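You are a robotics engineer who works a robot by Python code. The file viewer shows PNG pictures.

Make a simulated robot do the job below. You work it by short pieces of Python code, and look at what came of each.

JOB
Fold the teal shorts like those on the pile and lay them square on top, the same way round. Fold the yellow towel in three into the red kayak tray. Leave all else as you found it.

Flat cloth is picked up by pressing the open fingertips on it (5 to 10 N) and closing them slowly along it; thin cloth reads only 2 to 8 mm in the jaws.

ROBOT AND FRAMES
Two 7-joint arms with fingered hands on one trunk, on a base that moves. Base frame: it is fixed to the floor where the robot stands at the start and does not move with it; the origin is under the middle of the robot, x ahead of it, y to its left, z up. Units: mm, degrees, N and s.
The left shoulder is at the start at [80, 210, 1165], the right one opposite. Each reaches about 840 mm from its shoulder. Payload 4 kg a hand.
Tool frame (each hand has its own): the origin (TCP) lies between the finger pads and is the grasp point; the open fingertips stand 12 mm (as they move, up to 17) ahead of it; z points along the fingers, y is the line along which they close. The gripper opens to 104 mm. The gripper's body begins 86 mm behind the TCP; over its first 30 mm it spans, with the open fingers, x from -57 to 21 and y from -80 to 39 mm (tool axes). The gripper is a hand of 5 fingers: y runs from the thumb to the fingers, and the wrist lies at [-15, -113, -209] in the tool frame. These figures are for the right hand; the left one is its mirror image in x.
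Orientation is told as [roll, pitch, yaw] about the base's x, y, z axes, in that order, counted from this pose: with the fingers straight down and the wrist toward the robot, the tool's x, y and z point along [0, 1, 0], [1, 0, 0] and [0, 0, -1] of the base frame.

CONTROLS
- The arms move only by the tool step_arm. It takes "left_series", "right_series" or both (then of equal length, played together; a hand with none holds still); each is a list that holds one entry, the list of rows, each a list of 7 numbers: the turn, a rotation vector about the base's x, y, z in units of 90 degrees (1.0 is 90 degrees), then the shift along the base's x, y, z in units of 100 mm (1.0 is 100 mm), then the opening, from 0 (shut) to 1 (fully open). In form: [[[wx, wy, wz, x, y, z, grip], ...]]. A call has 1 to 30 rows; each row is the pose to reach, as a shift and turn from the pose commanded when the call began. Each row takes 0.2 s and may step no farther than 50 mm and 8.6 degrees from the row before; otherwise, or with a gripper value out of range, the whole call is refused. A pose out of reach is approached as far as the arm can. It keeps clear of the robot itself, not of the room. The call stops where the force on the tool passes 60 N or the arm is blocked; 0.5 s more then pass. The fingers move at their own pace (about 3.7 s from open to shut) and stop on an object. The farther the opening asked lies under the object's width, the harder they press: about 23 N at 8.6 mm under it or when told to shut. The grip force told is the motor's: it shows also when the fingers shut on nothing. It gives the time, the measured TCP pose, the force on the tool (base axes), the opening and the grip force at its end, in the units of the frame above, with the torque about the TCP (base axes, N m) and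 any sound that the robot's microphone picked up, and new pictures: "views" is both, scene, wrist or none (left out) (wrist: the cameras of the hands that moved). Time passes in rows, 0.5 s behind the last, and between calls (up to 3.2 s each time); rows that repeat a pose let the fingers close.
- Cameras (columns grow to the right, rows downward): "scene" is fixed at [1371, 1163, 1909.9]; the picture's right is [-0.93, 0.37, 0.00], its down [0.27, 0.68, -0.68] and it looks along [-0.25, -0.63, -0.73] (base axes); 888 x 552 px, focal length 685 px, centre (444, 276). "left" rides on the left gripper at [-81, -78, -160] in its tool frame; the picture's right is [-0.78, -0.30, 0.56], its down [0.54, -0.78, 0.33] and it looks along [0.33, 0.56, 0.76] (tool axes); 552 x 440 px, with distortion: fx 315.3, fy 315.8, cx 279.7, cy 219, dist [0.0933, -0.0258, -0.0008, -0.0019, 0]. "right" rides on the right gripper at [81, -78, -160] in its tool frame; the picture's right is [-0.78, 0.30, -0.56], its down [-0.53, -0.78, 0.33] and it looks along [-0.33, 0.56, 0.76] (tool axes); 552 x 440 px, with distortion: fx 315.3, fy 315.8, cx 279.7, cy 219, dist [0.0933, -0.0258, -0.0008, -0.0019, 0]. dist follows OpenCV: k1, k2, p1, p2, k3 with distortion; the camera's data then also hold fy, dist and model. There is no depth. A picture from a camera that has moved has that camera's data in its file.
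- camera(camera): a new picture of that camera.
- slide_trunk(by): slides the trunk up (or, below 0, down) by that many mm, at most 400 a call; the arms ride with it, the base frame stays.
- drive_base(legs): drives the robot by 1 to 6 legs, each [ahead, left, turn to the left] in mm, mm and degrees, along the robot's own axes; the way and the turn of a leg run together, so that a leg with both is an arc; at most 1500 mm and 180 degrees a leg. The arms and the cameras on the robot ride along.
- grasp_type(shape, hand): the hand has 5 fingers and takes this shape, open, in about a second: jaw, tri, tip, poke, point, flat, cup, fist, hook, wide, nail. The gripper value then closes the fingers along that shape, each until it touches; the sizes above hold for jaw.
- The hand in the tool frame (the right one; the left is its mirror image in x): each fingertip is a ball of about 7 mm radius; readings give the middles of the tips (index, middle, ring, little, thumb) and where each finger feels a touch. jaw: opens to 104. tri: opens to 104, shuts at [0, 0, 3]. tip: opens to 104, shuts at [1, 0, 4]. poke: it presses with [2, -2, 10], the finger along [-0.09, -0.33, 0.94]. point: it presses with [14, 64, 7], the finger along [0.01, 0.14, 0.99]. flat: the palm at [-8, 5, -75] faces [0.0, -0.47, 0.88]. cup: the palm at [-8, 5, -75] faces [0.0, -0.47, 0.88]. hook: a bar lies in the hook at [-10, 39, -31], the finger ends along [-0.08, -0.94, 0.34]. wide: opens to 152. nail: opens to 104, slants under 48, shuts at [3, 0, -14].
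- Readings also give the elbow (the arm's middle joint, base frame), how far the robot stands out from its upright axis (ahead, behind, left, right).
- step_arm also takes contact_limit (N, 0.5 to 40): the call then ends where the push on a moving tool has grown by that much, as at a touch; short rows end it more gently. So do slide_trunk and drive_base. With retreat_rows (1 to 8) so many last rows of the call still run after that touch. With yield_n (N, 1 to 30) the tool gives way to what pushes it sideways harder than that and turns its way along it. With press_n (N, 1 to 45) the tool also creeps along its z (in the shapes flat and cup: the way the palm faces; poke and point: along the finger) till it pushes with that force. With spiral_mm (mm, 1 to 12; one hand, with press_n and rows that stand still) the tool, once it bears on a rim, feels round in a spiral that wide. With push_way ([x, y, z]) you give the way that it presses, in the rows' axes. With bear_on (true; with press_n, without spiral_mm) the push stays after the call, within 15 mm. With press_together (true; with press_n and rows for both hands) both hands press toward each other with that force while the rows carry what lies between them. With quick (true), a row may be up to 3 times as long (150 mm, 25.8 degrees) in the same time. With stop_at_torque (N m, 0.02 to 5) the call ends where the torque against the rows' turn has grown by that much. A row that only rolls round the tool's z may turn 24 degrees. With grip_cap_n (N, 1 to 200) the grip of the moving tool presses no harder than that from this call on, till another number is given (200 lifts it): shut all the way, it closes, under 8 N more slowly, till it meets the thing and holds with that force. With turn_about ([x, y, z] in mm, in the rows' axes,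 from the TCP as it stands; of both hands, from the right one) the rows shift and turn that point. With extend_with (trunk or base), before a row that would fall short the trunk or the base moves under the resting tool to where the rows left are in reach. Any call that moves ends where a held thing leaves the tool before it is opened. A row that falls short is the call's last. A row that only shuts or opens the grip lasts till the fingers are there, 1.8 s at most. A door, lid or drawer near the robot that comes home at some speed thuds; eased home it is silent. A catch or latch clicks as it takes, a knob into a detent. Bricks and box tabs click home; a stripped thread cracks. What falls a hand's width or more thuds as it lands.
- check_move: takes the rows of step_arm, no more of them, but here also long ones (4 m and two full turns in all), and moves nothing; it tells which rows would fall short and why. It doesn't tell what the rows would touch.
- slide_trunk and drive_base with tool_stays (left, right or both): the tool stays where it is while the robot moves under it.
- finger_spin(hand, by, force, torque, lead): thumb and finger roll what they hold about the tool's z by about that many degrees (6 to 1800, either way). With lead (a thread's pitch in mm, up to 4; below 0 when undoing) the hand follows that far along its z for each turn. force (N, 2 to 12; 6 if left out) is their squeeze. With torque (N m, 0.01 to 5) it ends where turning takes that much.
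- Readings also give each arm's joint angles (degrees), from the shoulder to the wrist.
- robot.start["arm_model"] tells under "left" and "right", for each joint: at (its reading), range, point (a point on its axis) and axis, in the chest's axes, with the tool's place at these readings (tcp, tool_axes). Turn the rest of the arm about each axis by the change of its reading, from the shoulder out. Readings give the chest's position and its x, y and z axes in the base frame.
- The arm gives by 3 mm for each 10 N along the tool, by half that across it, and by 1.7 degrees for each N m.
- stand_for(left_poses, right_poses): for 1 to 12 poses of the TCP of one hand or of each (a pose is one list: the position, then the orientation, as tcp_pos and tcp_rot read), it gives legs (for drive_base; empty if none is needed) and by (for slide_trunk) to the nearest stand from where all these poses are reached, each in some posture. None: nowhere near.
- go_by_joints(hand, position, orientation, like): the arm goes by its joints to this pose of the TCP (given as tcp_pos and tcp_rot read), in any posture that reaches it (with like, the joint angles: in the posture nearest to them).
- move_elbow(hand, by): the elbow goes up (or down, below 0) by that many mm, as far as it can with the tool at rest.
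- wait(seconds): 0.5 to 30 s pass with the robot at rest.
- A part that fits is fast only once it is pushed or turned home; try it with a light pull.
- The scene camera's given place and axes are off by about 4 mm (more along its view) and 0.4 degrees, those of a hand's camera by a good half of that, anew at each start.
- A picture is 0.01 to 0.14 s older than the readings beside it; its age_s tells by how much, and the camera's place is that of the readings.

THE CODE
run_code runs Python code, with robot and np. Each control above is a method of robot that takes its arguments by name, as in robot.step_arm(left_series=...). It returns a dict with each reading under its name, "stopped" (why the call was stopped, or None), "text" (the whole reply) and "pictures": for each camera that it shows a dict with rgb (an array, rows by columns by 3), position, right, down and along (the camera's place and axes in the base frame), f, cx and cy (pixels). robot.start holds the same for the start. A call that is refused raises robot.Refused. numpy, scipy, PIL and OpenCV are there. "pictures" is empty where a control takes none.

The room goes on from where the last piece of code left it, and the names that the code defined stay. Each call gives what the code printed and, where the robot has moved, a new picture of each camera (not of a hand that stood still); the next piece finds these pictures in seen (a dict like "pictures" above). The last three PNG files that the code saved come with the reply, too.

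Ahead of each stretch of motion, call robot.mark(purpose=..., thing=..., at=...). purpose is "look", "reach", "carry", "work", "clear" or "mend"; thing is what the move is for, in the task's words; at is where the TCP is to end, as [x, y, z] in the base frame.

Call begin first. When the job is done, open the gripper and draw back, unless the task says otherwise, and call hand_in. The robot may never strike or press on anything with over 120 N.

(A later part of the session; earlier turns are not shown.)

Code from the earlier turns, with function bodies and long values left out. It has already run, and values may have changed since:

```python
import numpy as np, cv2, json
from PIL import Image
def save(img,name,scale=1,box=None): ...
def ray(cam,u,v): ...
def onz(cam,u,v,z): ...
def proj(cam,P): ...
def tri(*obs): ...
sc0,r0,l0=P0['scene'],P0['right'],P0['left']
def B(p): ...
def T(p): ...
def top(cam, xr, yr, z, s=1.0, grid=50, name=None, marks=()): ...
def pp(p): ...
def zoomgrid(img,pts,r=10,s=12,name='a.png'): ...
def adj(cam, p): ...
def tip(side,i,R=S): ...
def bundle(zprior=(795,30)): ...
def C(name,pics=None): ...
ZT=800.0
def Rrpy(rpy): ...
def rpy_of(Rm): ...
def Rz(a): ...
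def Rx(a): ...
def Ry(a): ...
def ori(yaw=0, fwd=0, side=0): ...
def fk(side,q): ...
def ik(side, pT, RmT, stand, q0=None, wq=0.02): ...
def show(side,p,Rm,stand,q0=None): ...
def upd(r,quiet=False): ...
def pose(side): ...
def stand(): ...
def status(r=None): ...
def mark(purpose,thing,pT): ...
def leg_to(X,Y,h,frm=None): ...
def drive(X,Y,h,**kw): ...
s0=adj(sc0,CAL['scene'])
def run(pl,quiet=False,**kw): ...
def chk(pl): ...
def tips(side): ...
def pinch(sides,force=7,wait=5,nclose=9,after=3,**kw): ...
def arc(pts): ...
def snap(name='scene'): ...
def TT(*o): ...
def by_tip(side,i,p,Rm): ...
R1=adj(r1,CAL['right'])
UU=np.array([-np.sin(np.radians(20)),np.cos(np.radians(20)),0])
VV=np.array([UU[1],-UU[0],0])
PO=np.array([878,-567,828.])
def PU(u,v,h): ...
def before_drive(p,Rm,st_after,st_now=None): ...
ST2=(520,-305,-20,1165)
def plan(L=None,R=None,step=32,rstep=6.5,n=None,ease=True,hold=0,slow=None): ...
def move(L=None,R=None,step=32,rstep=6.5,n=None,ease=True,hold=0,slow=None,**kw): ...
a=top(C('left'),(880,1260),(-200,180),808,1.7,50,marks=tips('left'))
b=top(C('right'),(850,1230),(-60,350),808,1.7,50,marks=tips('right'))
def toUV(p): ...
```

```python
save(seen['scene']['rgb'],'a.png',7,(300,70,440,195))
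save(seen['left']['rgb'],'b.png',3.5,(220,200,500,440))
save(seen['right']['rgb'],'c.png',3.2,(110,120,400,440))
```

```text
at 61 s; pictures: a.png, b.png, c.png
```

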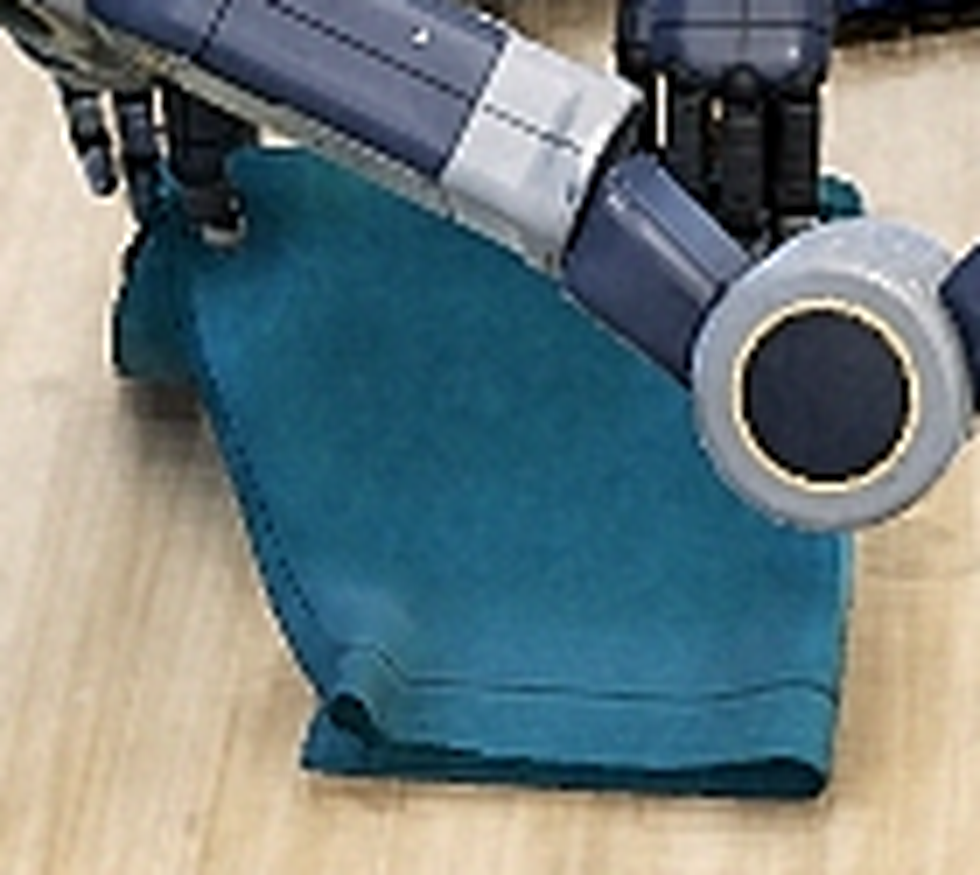

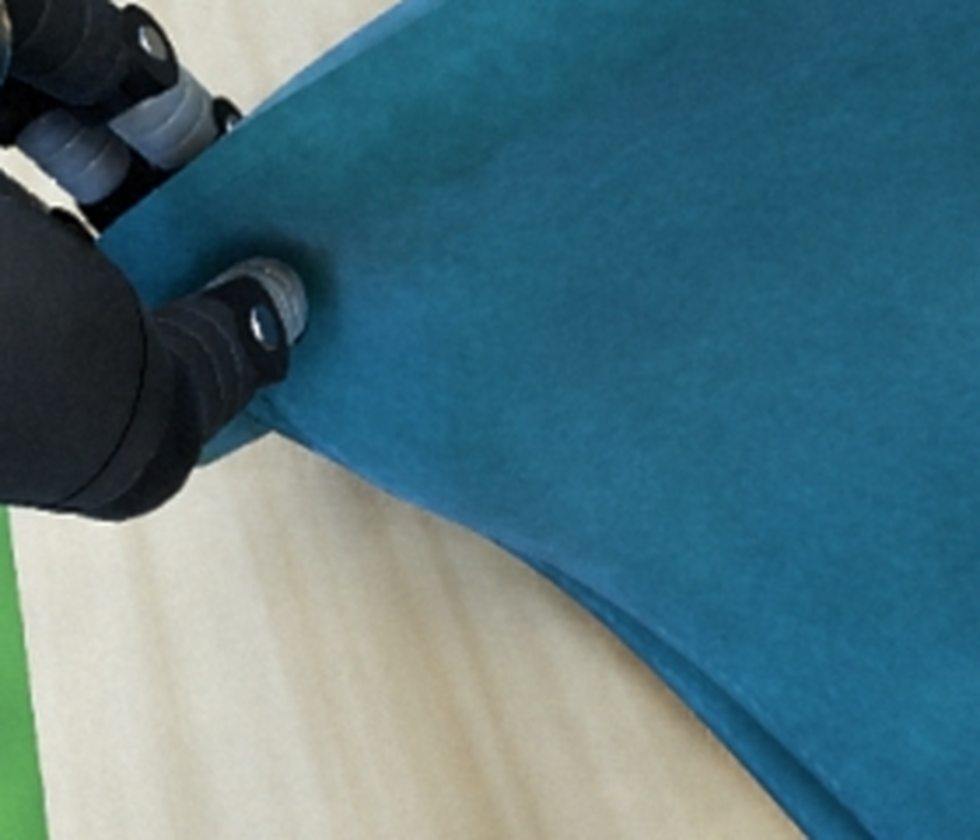

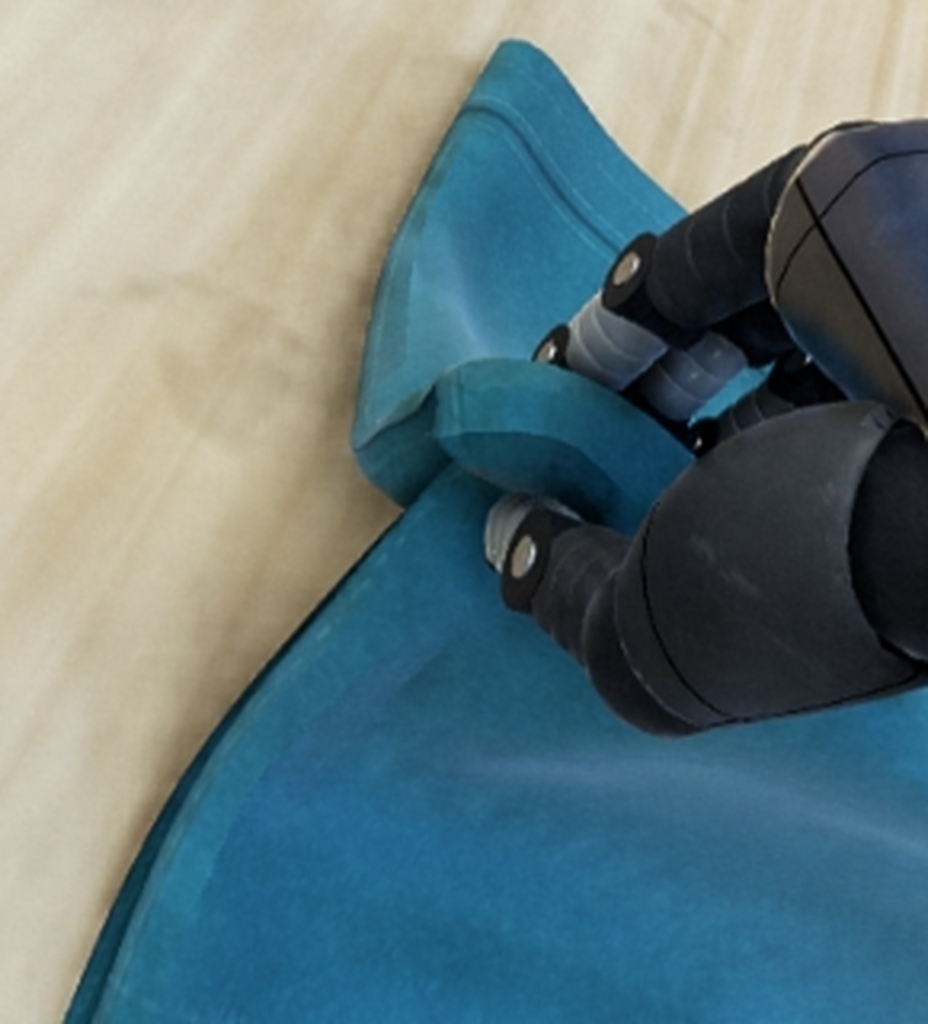

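```python
VL,VR=239,27
pL,RL=before_drive(PU(300,VL,255),ori(-70,12),ST2);pR,RR=before_drive(PU(300,VR,255),ori(110,0),ST2)
print(pL,pR,np.linalg.norm(pL-pR))
def pair(c,ang,z,d=212):
    e=np.array([np.cos(np.radians(ang)),np.sin(np.radians(ang)),0]);c=np.array([c[0],c[1],z],float);return c+e*d/2,c-e*d/2
a1,b1=pair((1040,44),0.5,990);a2,b2=pair((1015,50),3,1055);a3,b3=pair((950,82),12,1080)
L=[(a1,ori(-90,8),0),(a2,ori(-87,10),0),(a3,ori(-78,12),0),(pL,RL,0)]
R=[(b1,ori(90),0),(b2,ori(93),0),(b3,ori(102),0),(pR,RR,0)]
pl=plan(L,R,step=22);r=chk(pl)
if 'every row' in r['text']:
    mark('carry','teal shorts, to the pile',PU(35,VL,20))
    run(pl)
```

```text
[ 983.50234864  150.28816924 1083.        ] [ 784.4143672    77.43231399 1083.        ] 212.00000000000006
[17, 17] every row is in reach
left fingertips at the last pose, as now bent (base frame): [[958.0, -257.0, 1081.0], [976.0, -256.0, 1082.0], [992.0, -252.0, 1084.0], [1007.0, -250.0, 1096.0], [962.0, -239.0, 1082.0]]
right fingertips at the last pose, as now bent (base frame): [[748.0, -219.0, 1079.0], [764.0, -220.0, 1080.0], [781.0, -224.0, 1083.0], [796.0, -224.0, 1095.0], [752.0, -237.0, 1083.0]]
t 64.7 stopped: None
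  left [ 983.8  149.8 1083. ] rpy [  0.2 -12.1 -70.1] F [-1.4 -1.1 -0.1] w 7.7 gf 22.6 q [  66.   63.  -36.  108.   93. -100.  -18.] elb [ 822.  413. 1013.]
  right [ 784.3   77.9 1083.8] rpy [  0.2  -0.2 110. ] F [ 2.6  0.7 -1.2] w 11.3 gf 23.0 q [ -6.  83. -54.  93. 104. -94. -28.] elb [ 790. -264. 1116.]
  stand (np.float64(503.7), np.float64(47.8), -19.9, 1164.9)
   left joints allow a turn about the tool's z of : [90.0, -100.0]
   right joints allow a turn about the tool's z of : [100.0, -80.0]
at 65 s; pictures: scene, right, left
```

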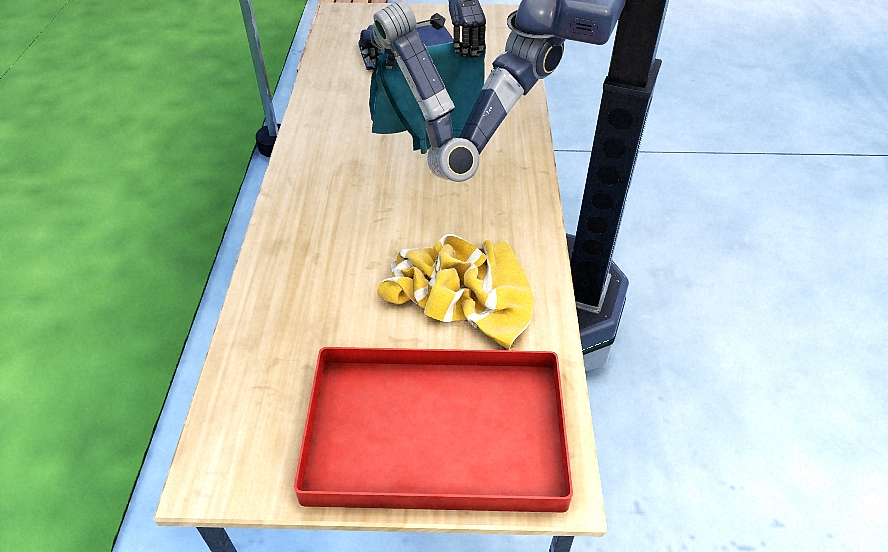

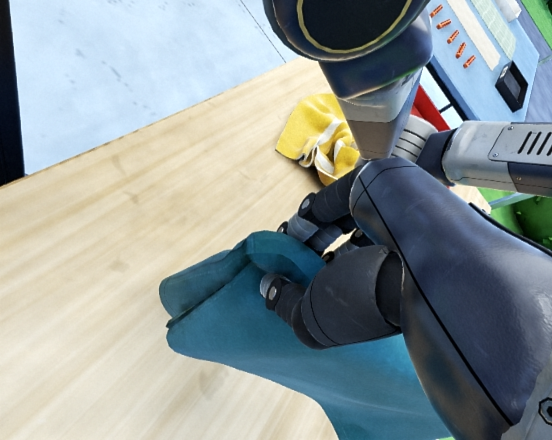

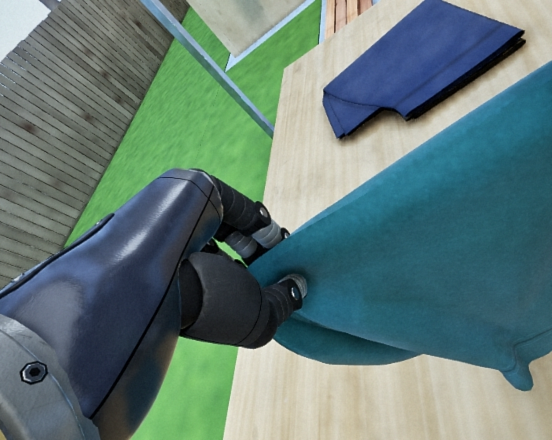

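```python
P4=dict(seen);cs,cl,cr=C('scene'),C('left'),C('right')
save(seen['scene']['rgb'],'a.png',6,(350,10,510,175))
zoomgrid(seen['left']['rgb'],[(323,90),(338,139),(406,120),(524,31),(520,390),(507,369),(526,42)],name='b.png')
save(seen['right']['rgb'],'c.png',3.2,(140,210,440,440))
```

```text
at 65 s; pictures: a.png, b.png, c.png
```

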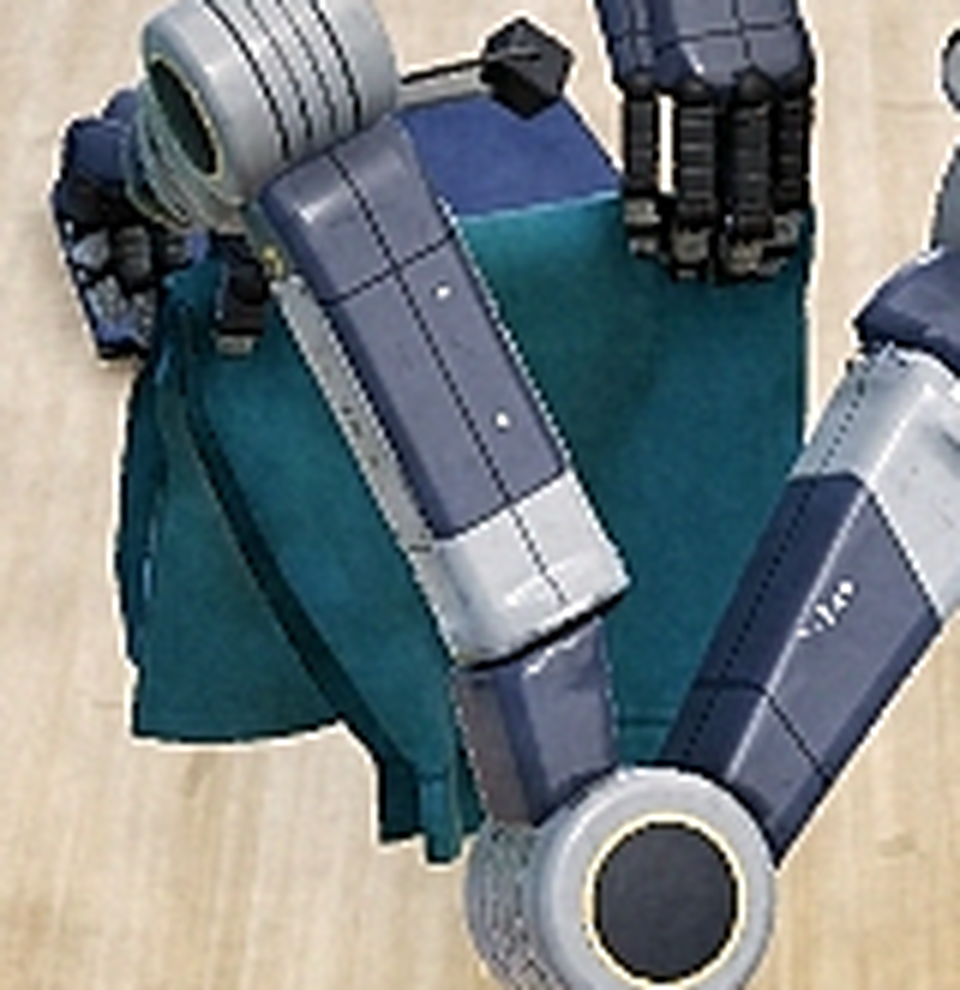

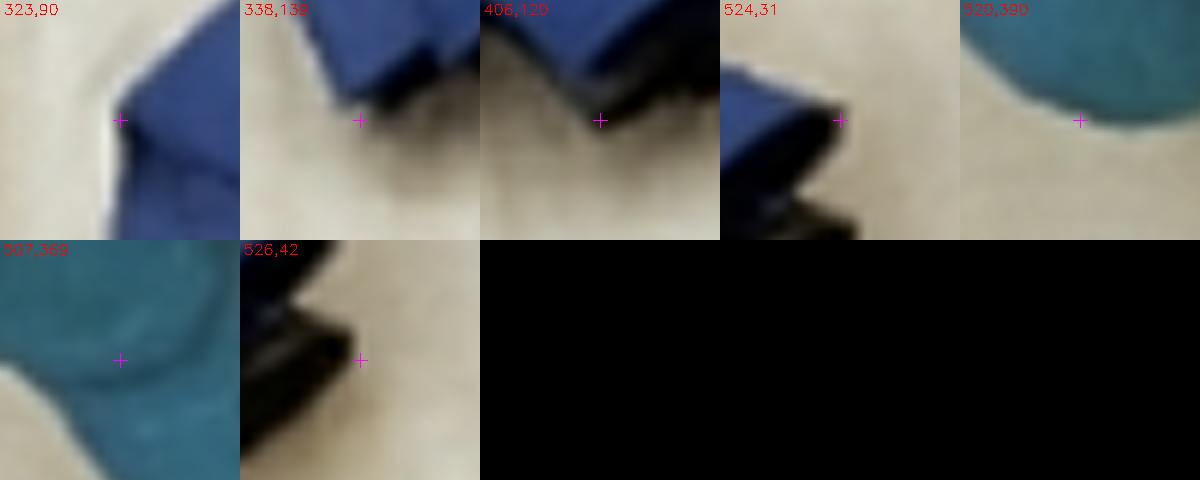

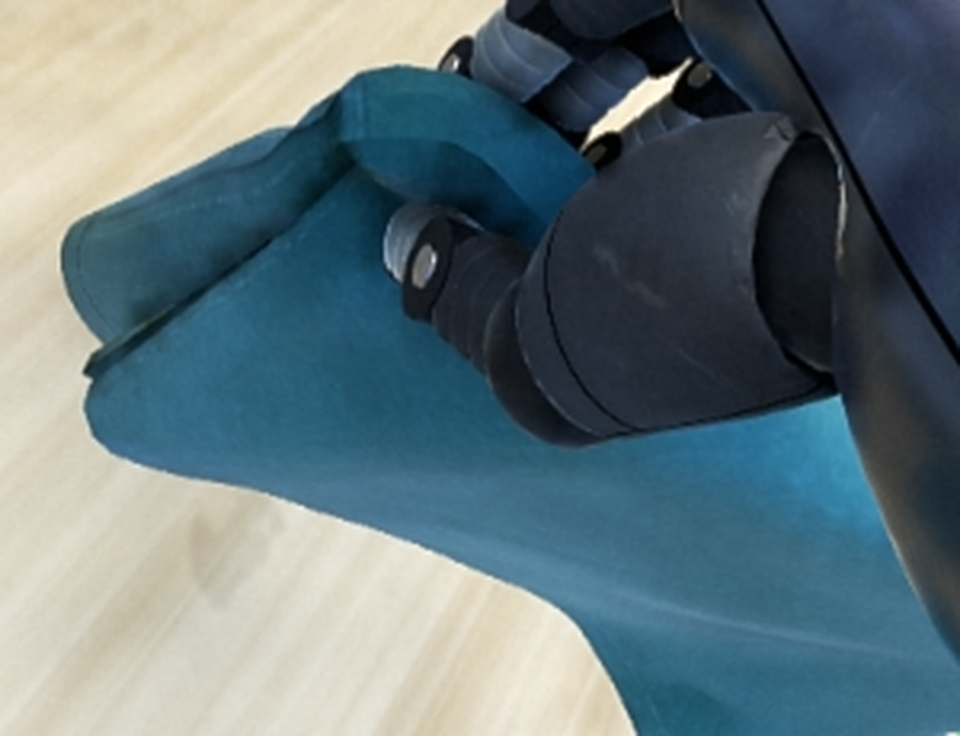

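```python
for nm,ob in dict(foldfar=[(s0,361.3,34.3),(R1,436.5,99),(cl,323,88.8)],hem=[(s0,366.3,66.3),(R1,369.8,48.5),(cl,336.5,137.3)],waistfar=[(s0,409.8,71.2),(R1,344.3,75),(cl,403.7,116.2)],waistnear=[(s0,469.5,61),(cl,522.5,29.7)]).items():
    p,e=tri(*ob);print(nm,T(p).round(0),toUV(T(p)),e)
print('waist corner hanging',TT((cs,350+443/6,10+860/6),(cl,524,390)))
def onplane(cam,u,v,p0,nrm):
    o,d=ray(cam,u,v);o=T(o);d=T(d);return o+d*((np.array(p0)-o)@nrm)/(d@nrm)
pr,_=pose('right');pl_,_=pose('left')
for nm,(u,v) in dict(hemfar=(135,738),waistfar=(382,840),apex=(540,205),apexnear=(810,205)).items():
    p=onplane(cs,350+u/6-.5,10+v/6-.5,pr,UU);print(nm,'v',((p-pr)@VV).round(0),'dz',(p[2]-pr[2]).round(0))
```

```text
foldfar [1134. -475.  830.] [-1.0, 272.0, 830.0] [1.4, 0.4, 1.7]
hem [1100. -295.  820.] [180.0, 302.0, 820.0] [1.4, 0.4, 1.7]
waistfar [ 964. -261.  825.] [258.0, 186.0, 825.0] [1.5, 0.2, 1.6]
waistnear [ 783. -336.  819.] [249.0, -10.0, 819.0] [0.9, 0.9]
waist corner hanging (array([903., 167., 841.]), [2.2, 2.2])
hemfar v 261.0 dz -182.0
waistfar v 156.0 dz -258.0
apex v 82.0 dz 28.0
apexnear v -32.0 dz 9.0
at 65 s; pictures: none, as the robot has not moved
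```

```python
PA=21.7
UU=np.array([-np.sin(np.radians(PA)),np.cos(np.radians(PA)),0]);VV=np.array([UU[1],-UU[0],0]);PO=np.array([878,-575.5,828.])
mark('carry','teal shorts, to the pile',PU(24,241,16))
drive(520,-312,-19.9)
print(toUV(pose('left')[0]),toUV(pose('right')[0]))
```

```text
t 67.7 stopped: None
  left [ 999.8 -206.3 1083. ] rpy [  0.2 -12.  -70.1] F [-3.4  1.2 -0.2] w 7.7 gf 22.6 q [  65.   63.  -36.  108.   93. -100.  -18.] elb [ 838.   57. 1014.]
  right [ 799.9 -278.  1083.6] rpy [  0.2  -0.3 109.9] F [ 1.6  0.4 -1.7] w 11.3 gf 23.3 q [ -6.  83. -54.  93. 104. -94. -28.] elb [ 805. -618. 1116.]
  stand (np.float64(520.2), np.float64(-307.4), -19.8, 1164.9)
[298.0, 250.0, 1083.0] [305.0, 37.0, 1084.0]
at 68 s; pictures: scene, right, left
```

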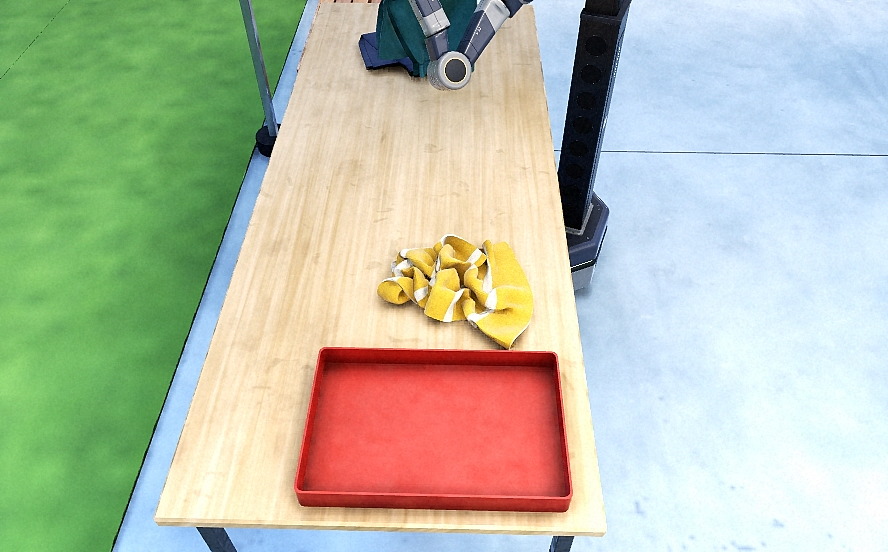

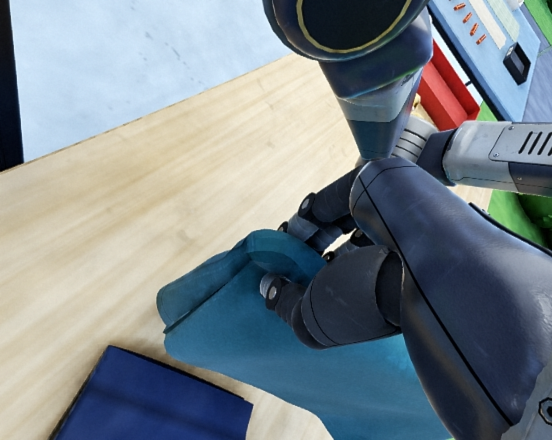

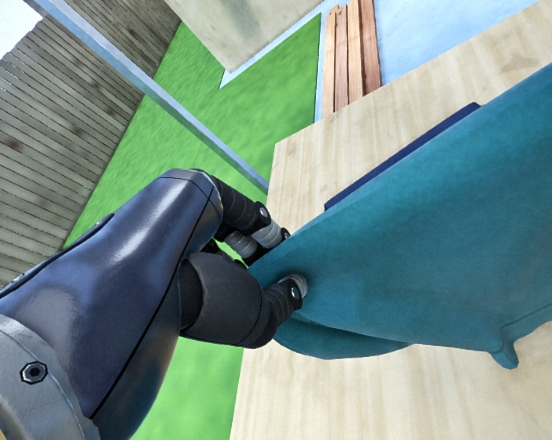

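```python
VL,VR=241,29
wp=[(268,228,12,0),(218,172,6,4),(150,115,-8,14),(82,62,-22,25),(32,24,-33,32)]
L=[(PU(u,VL,h),ori(-90+PA,a),0) for u,h,a,b in wp];R=[(PU(u,VR,h),ori(90+PA,b),0) for u,h,a,b in wp]
pl=plan(L,R,step=20);r=chk(pl)
if 'every row' in r['text']:
    mark('carry','teal shorts, onto the pile',PU(24,241,16))
    run(pl)
```

```text
[20, 20] every row is in reach
left fingertips at the last pose, as now bent (base frame): [[821.0, -852.0, 840.0], [840.0, -851.0, 842.0], [856.0, -849.0, 847.0], [870.0, -857.0, 858.0], [825.0, -839.0, 854.0]]
right fingertips at the last pose, as now bent (base frame): [[611.0, -824.0, 856.0], [627.0, -826.0, 856.0], [643.0, -831.0, 856.0], [659.0, -837.0, 867.0], [614.0, -843.0, 849.0]]
t 75.8 stopped: None
  left [1089.6 -456.6  852.8] rpy [  0.2  33.  -68.4] F [-2.8  2.8  2.1] w 7.2 gf 22.5 q [ -0.  74. -65.  36.  61. -87. -16.] elb [ 939. -218. 1075.]
  right [ 892.1 -534.8  852.8] rpy [  0.  -31.9 111.7] F [0.8 1.7 1.4] w 8.4 gf 22.8 q [  25.   55.  -60.   48.  110. -112. -105.] elb [ 680. -712.  983.]
  stand (np.float64(520.2), np.float64(-307.4), -19.7, 1164.7)
   left joints allow a turn about the tool's z of : [20.0, -90.0]
   right joints allow a turn about the tool's z of : [280.0, -60.0]
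at 76 s; pictures: scene, right, left
```

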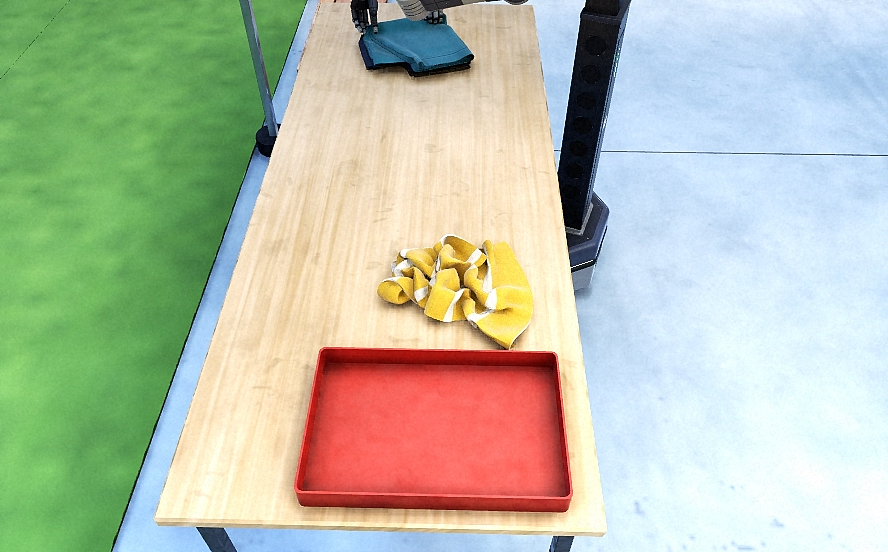

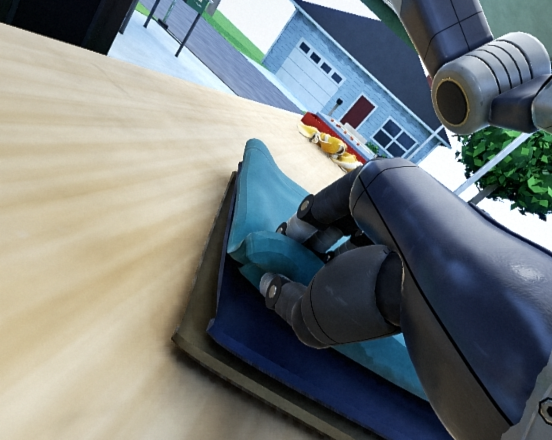

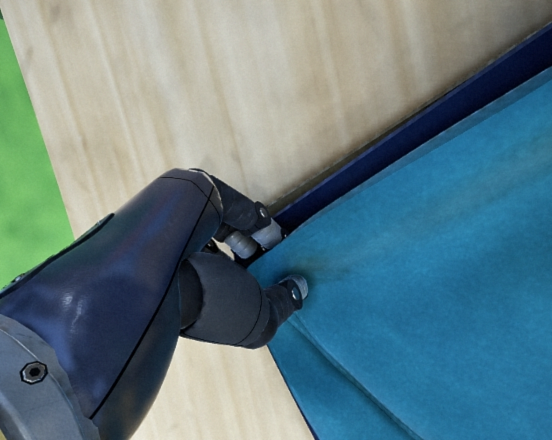

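```python
P5=dict(seen);cs,cl,cr=C('scene'),C('left'),C('right')
save(seen['scene']['rgb'],'a.png',7,(345,0,490,90))
for nm,(u,v,z) in dict(navyfold1=(552,22,822),navyfold2=(285,210,822),tealfold1=(552,68,858),tealfold2=(310,222,858),faredge=(315,440,828),faredge2=(268,348,830)).items(): print(nm,toUV(T(onz(cl,u,v,z))))
for nm,(u,v,z) in dict(navycorner=(209,327,822),olivecorner=(172,338,808),navyfold=(400,430,822),tealfold=(420,398,850),tealnear=(228,252,845),tealwaist=(250,140,845),navywaist=(238,163,820)).items(): print(nm,toUV(T(onz(cr,u,v,z))))
save(seen['right']['rgb'],'b.png',3.2,(150,120,450,440))
```

```text
navyfold1 [-6.0, 60.0, 822.0]
navyfold2 [-6.0, 227.0, 822.0]
tealfold1 [12.0, 86.0, 858.0]
tealfold2 [10.0, 207.0, 858.0]
faredge [140.0, 302.0, 828.0]
faredge2 [68.0, 293.0, 830.0]
navycorner [5.0, 5.0, 822.0]
olivecorner [1.0, -7.0, 808.0]
navyfold [1.0, 155.0, 822.0]
tealfold [4.0, 144.0, 850.0]
tealnear [40.0, -3.0, 845.0]
tealwaist [296.0, -0.0, 845.0]
navywaist [265.0, 1.0, 820.0]
at 76 s; pictures: a.png, b.png
```

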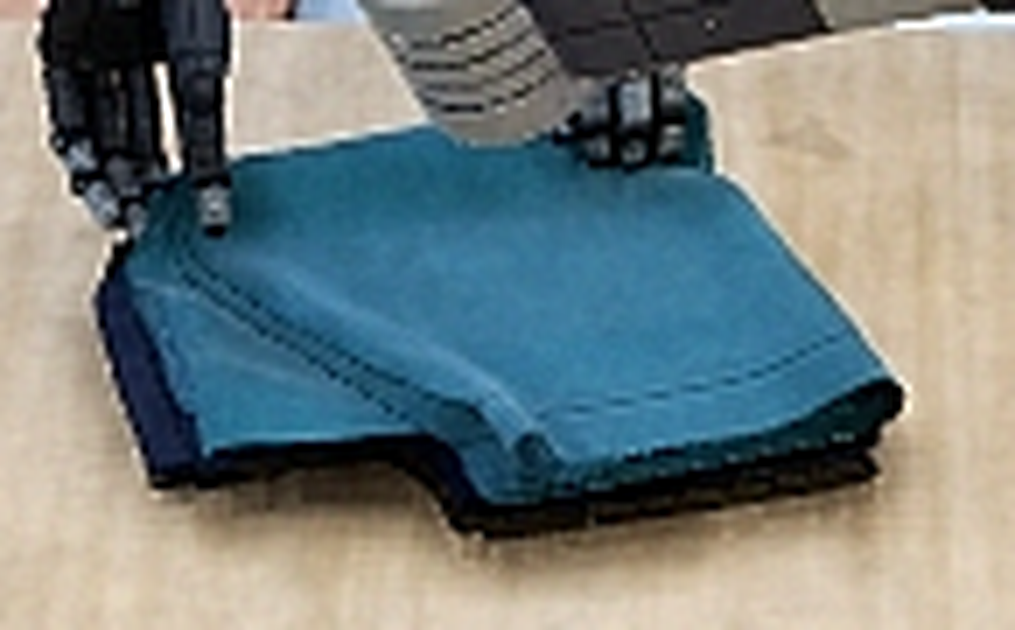

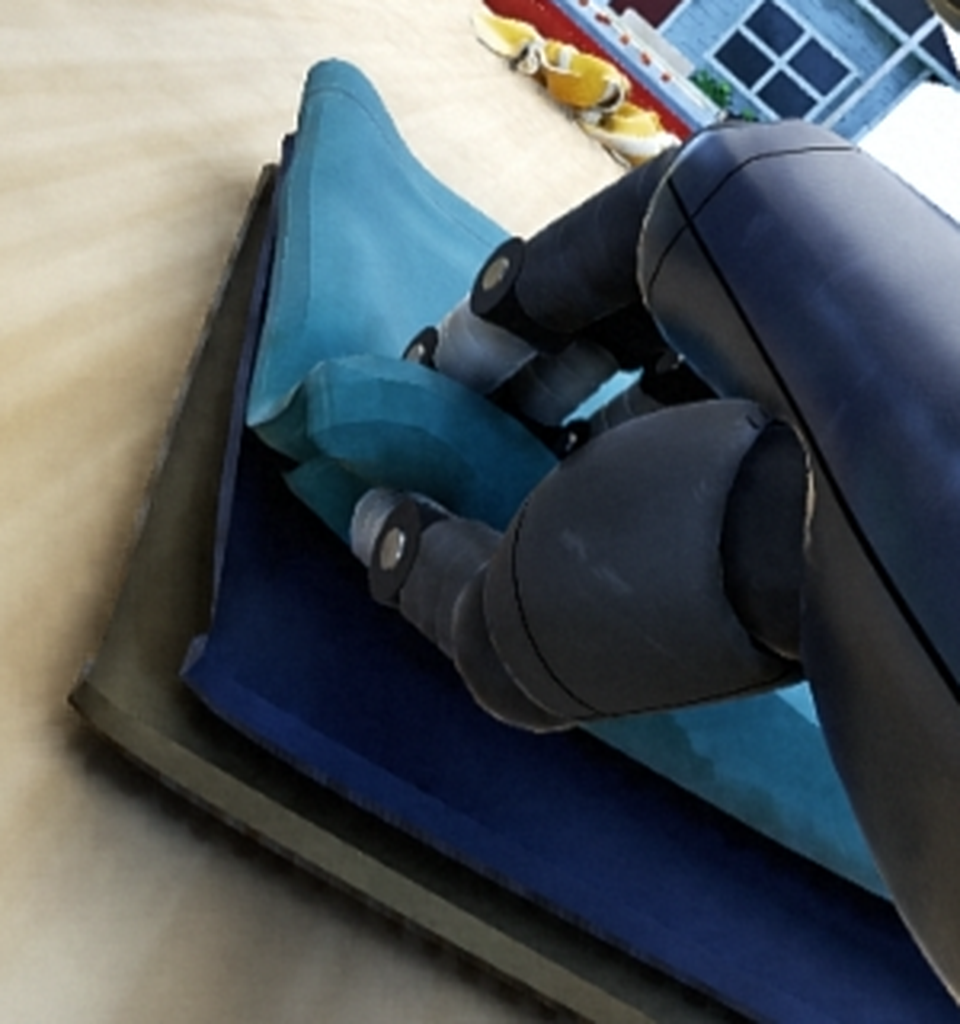

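```python
def sp(u,v): return (345+u/7-.5,v/7-.5)
p,e=tri((cs,*sp(885,380)),(cr,150+330/3.2,120+60/3.2));print('teal waist near top',toUV(T(p)),e)
for nm,(u,v,z) in dict(tealwaistnear=(902,400,835),tealwaistfar=(495,503,827),tealhemfar=(205,447,830),tealhemfar_low=(203,460,822),navyhem=(150,466,820),navywaistfar=(455,503,825),tealnotch=(128,275,828),navynotch=(97,298,820),tealnearedge=(740,185,842)).items(): print(nm,toUV(T(onz(cs,*sp(u,v),z))))
```

```text
teal waist near top [274.0, 1.0, 853.0] [1.9, 1.9]
tealwaistnear [263.0, -10.0, 835.0]
tealwaistfar [270.0, 181.0, 827.0]
tealhemfar [188.0, 287.0, 830.0]
tealhemfar_low [185.0, 287.0, 822.0]
navyhem [178.0, 310.0, 820.0]
navywaistfar [261.0, 196.0, 825.0]
tealnotch [26.0, 276.0, 828.0]
navynotch [27.0, 292.0, 820.0]
tealnearedge [67.0, -8.0, 842.0]
at 76 s; pictures: none, as the robot has not moved
```

```python
RmL=ori(-90+PA,-35);RmR=ori(90+PA,33)
L=[(PU(21,248,21),RmL,0)];R=[(PU(21,37,18),RmR,0)]
mark('carry','teal shorts, onto the pile',PU(21,248,21))
move(L,R,n=4)
mark('clear','teal shorts',PU(-40,248,90))
move([(PU(19,248,26),None,22),(PU(15,248,33),None,46)],[(PU(19,37,23),None,22),(PU(15,37,30),None,46)],n=8,ease=False,quiet=True)
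pl=plan([(PU(-8,248,50),None,52),(PU(-32,244,85),ori(-90+PA,-22),55),(PU(-25,225,130),ori(-60,-5),55)],[(PU(-8,37,47),None,52),(PU(-32,37,82),ori(90+PA,25),55),(PU(-30,15,130),ori(95,10),55)],step=20);chk(pl)
run(pl);
```

```text
t 77.3 stopped: None
  left [1099.2 -464.6  849.6] rpy [ -0.3  34.8 -68.4] F [-4.4  3.3  5.1] w 7.0 gf 22.6 q [ -6.  77. -64.  24.  62. -86. -21.] elb [ 932. -249. 1088.]
  right [ 903.9 -542.7  847.7] rpy [ -0.3 -33.2 111.9] F [-1.   1.6  4. ] w 8.4 gf 23.4 q [  21.   57.  -59.   40.  110. -114. -110.] elb [ 695. -706.  992.]
  stand (np.float64(520.2), np.float64(-307.4), -19.8, 1164.7)
   left_touch : [[-9.3, 14.2, 12.5], None, None, None, None]
   left joints allow a turn about the tool's z of : [10.0, -80.0]
   right joints allow a turn about the tool's z of : [290.0, -20.0]
[10, 10] every row is in reach
left fingertips at the last pose, as now bent (base frame): [[809.0, -930.0, 952.0], [826.0, -928.0, 952.0], [843.0, -926.0, 956.0], [859.0, -927.0, 968.0], [808.0, -870.0, 958.0]]
right fingertips at the last pose, as now bent (base frame): [[605.0, -870.0, 959.0], [621.0, -875.0, 959.0], [637.0, -881.0, 963.0], [652.0, -885.0, 975.0], [592.0, -929.0, 950.0]]
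t 83.3 stopped: None
  left [1096.6 -515.   958.8] rpy [  0.    4.9 -59.7] F [ 0.8  0.4 -0.8] w 54.0 gf 0.1 q [ 11.  74. -59.  64.  58. -77.   4.] elb [ 950. -164. 1073.]
  right [ 903.3 -597.9  958. ] rpy [ 0.3 -9.9 95.1] F [ 1.4 -0.2 -0.9] w 53.8 gf 0.0 q [ 42.  73. -71.  73. 115. -98. -80.] elb [ 642. -791. 1073.]
  stand (np.float64(520.2), np.float64(-307.4), -19.7, 1164.8)
   left joints allow a turn about the tool's z of : [60.0, -110.0]
   right joints allow a turn about the tool's z of : [240.0, -100.0]
at 83 s; pictures: scene, right, left
```

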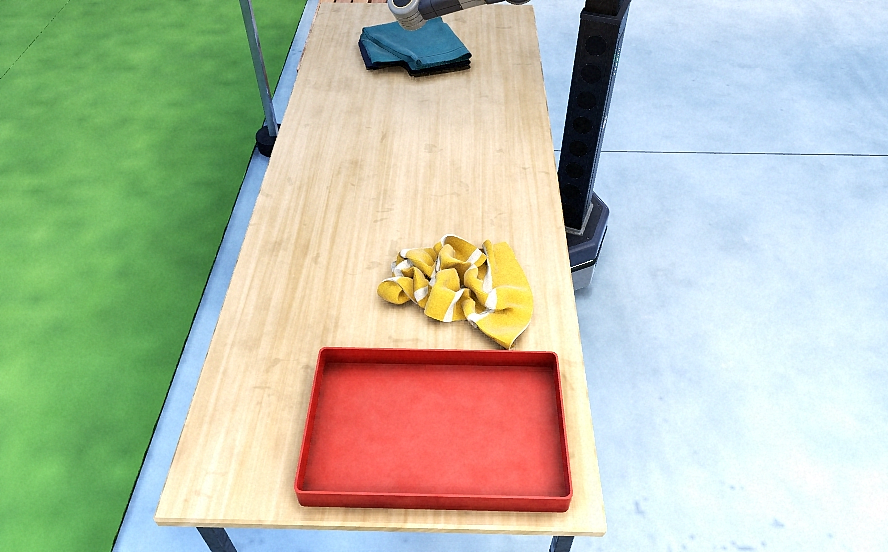

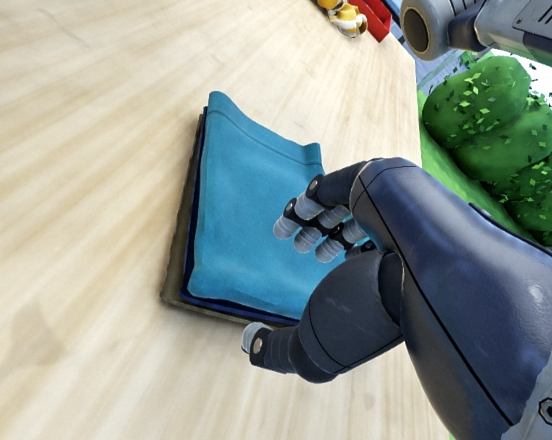

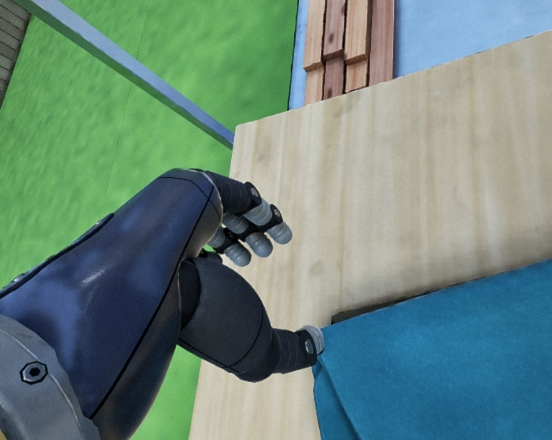

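```python
P6=dict(seen);cs,cl,cr=C('scene'),C('left'),C('right')
save(seen['scene']['rgb'],'a.png',7,(345,0,490,90))
save(seen['right']['rgb'],'b.png',4,(145,80,350,340))
for nm,(u,v,z) in dict(navycorner=(181,299,822),olivecorner=(161,302,808),tealcorner=(189,291,835),tealfold=(295,319,835),navyfold=(290,325,822),tealwaist=(212,92,850),navywaist=(204,108,822)).items(): print(nm,toUV(T(onz(cr,u,v,z))))
for nm,(u,v,z) in dict(tealfold1=(552,261,838),tealfold2=(335,323,838),olive=(333,316,808),tealfar=(322,440,828),tealfar2=(313,370,830)).items(): print(nm,toUV(T(onz(cl,u,v,z))))
```

```text
navycorner [-2.0, 7.0, 822.0]
olivecorner [-3.0, -6.0, 808.0]
tealcorner [1.0, 9.0, 835.0]
tealfold [-6.0, 129.0, 835.0]
navyfold [-9.0, 133.0, 822.0]
tealwaist [265.0, 0.0, 850.0]
navywaist [265.0, 2.0, 822.0]
tealfold1 [-7.0, 87.0, 838.0]
tealfold2 [-8.0, 253.0, 838.0]
olive [-18.0, 265.0, 808.0]
tealfar [77.0, 300.0, 828.0]
tealfar2 [24.0, 291.0, 830.0]
at 83 s; pictures: a.png, b.png
```

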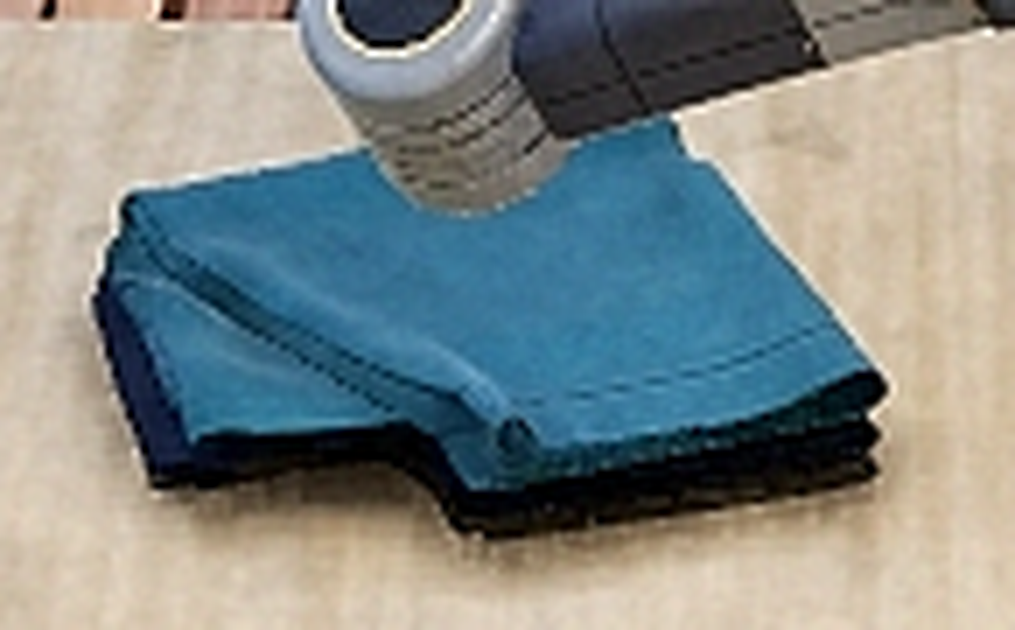

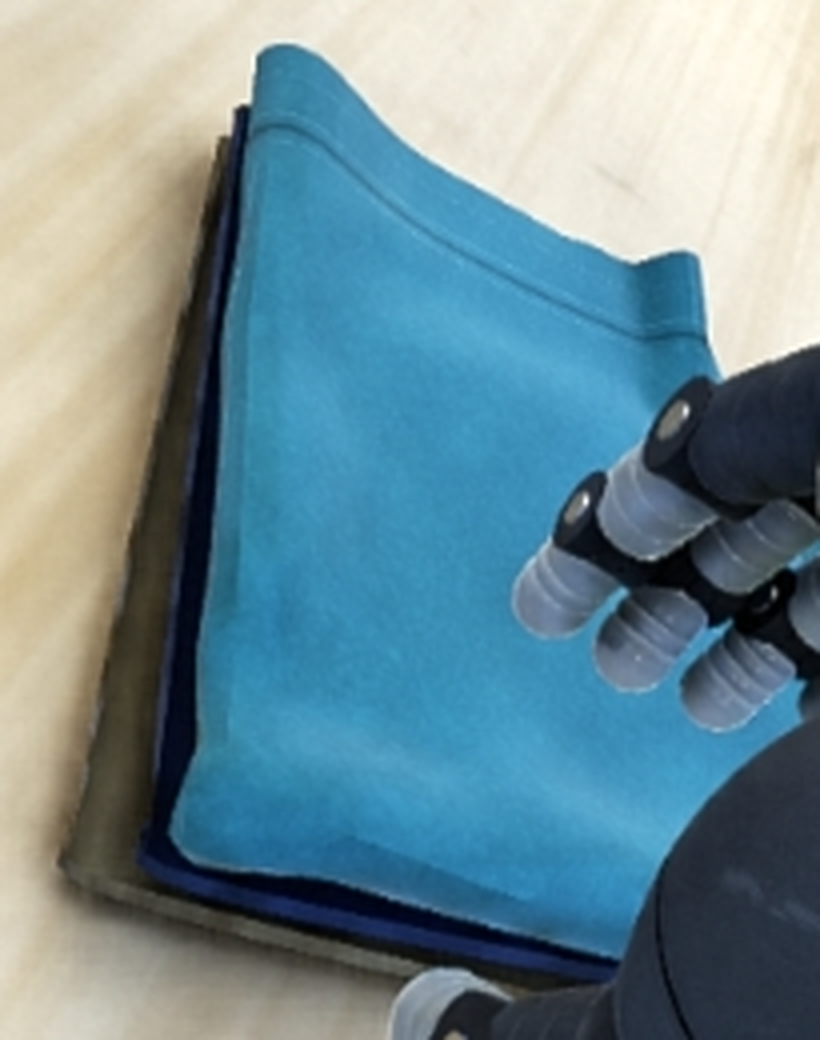

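```python
save(l0['rgb'],'a.png',6,(115,40,275,210))
save(P4['right']['rgb'],'b.png',8,(265,80,385,195))
# average several scene pictures for less grain
ims=[robot.camera(camera='scene')['pictures']['scene']['rgb'].astype(float) for _ in range(4)]
av=np.mean(ims,0).astype(np.uint8);save(av,'c.png',6,(365,220,555,360))
```

```text
at 83 s; pictures: a.png, b.png, c.png
```

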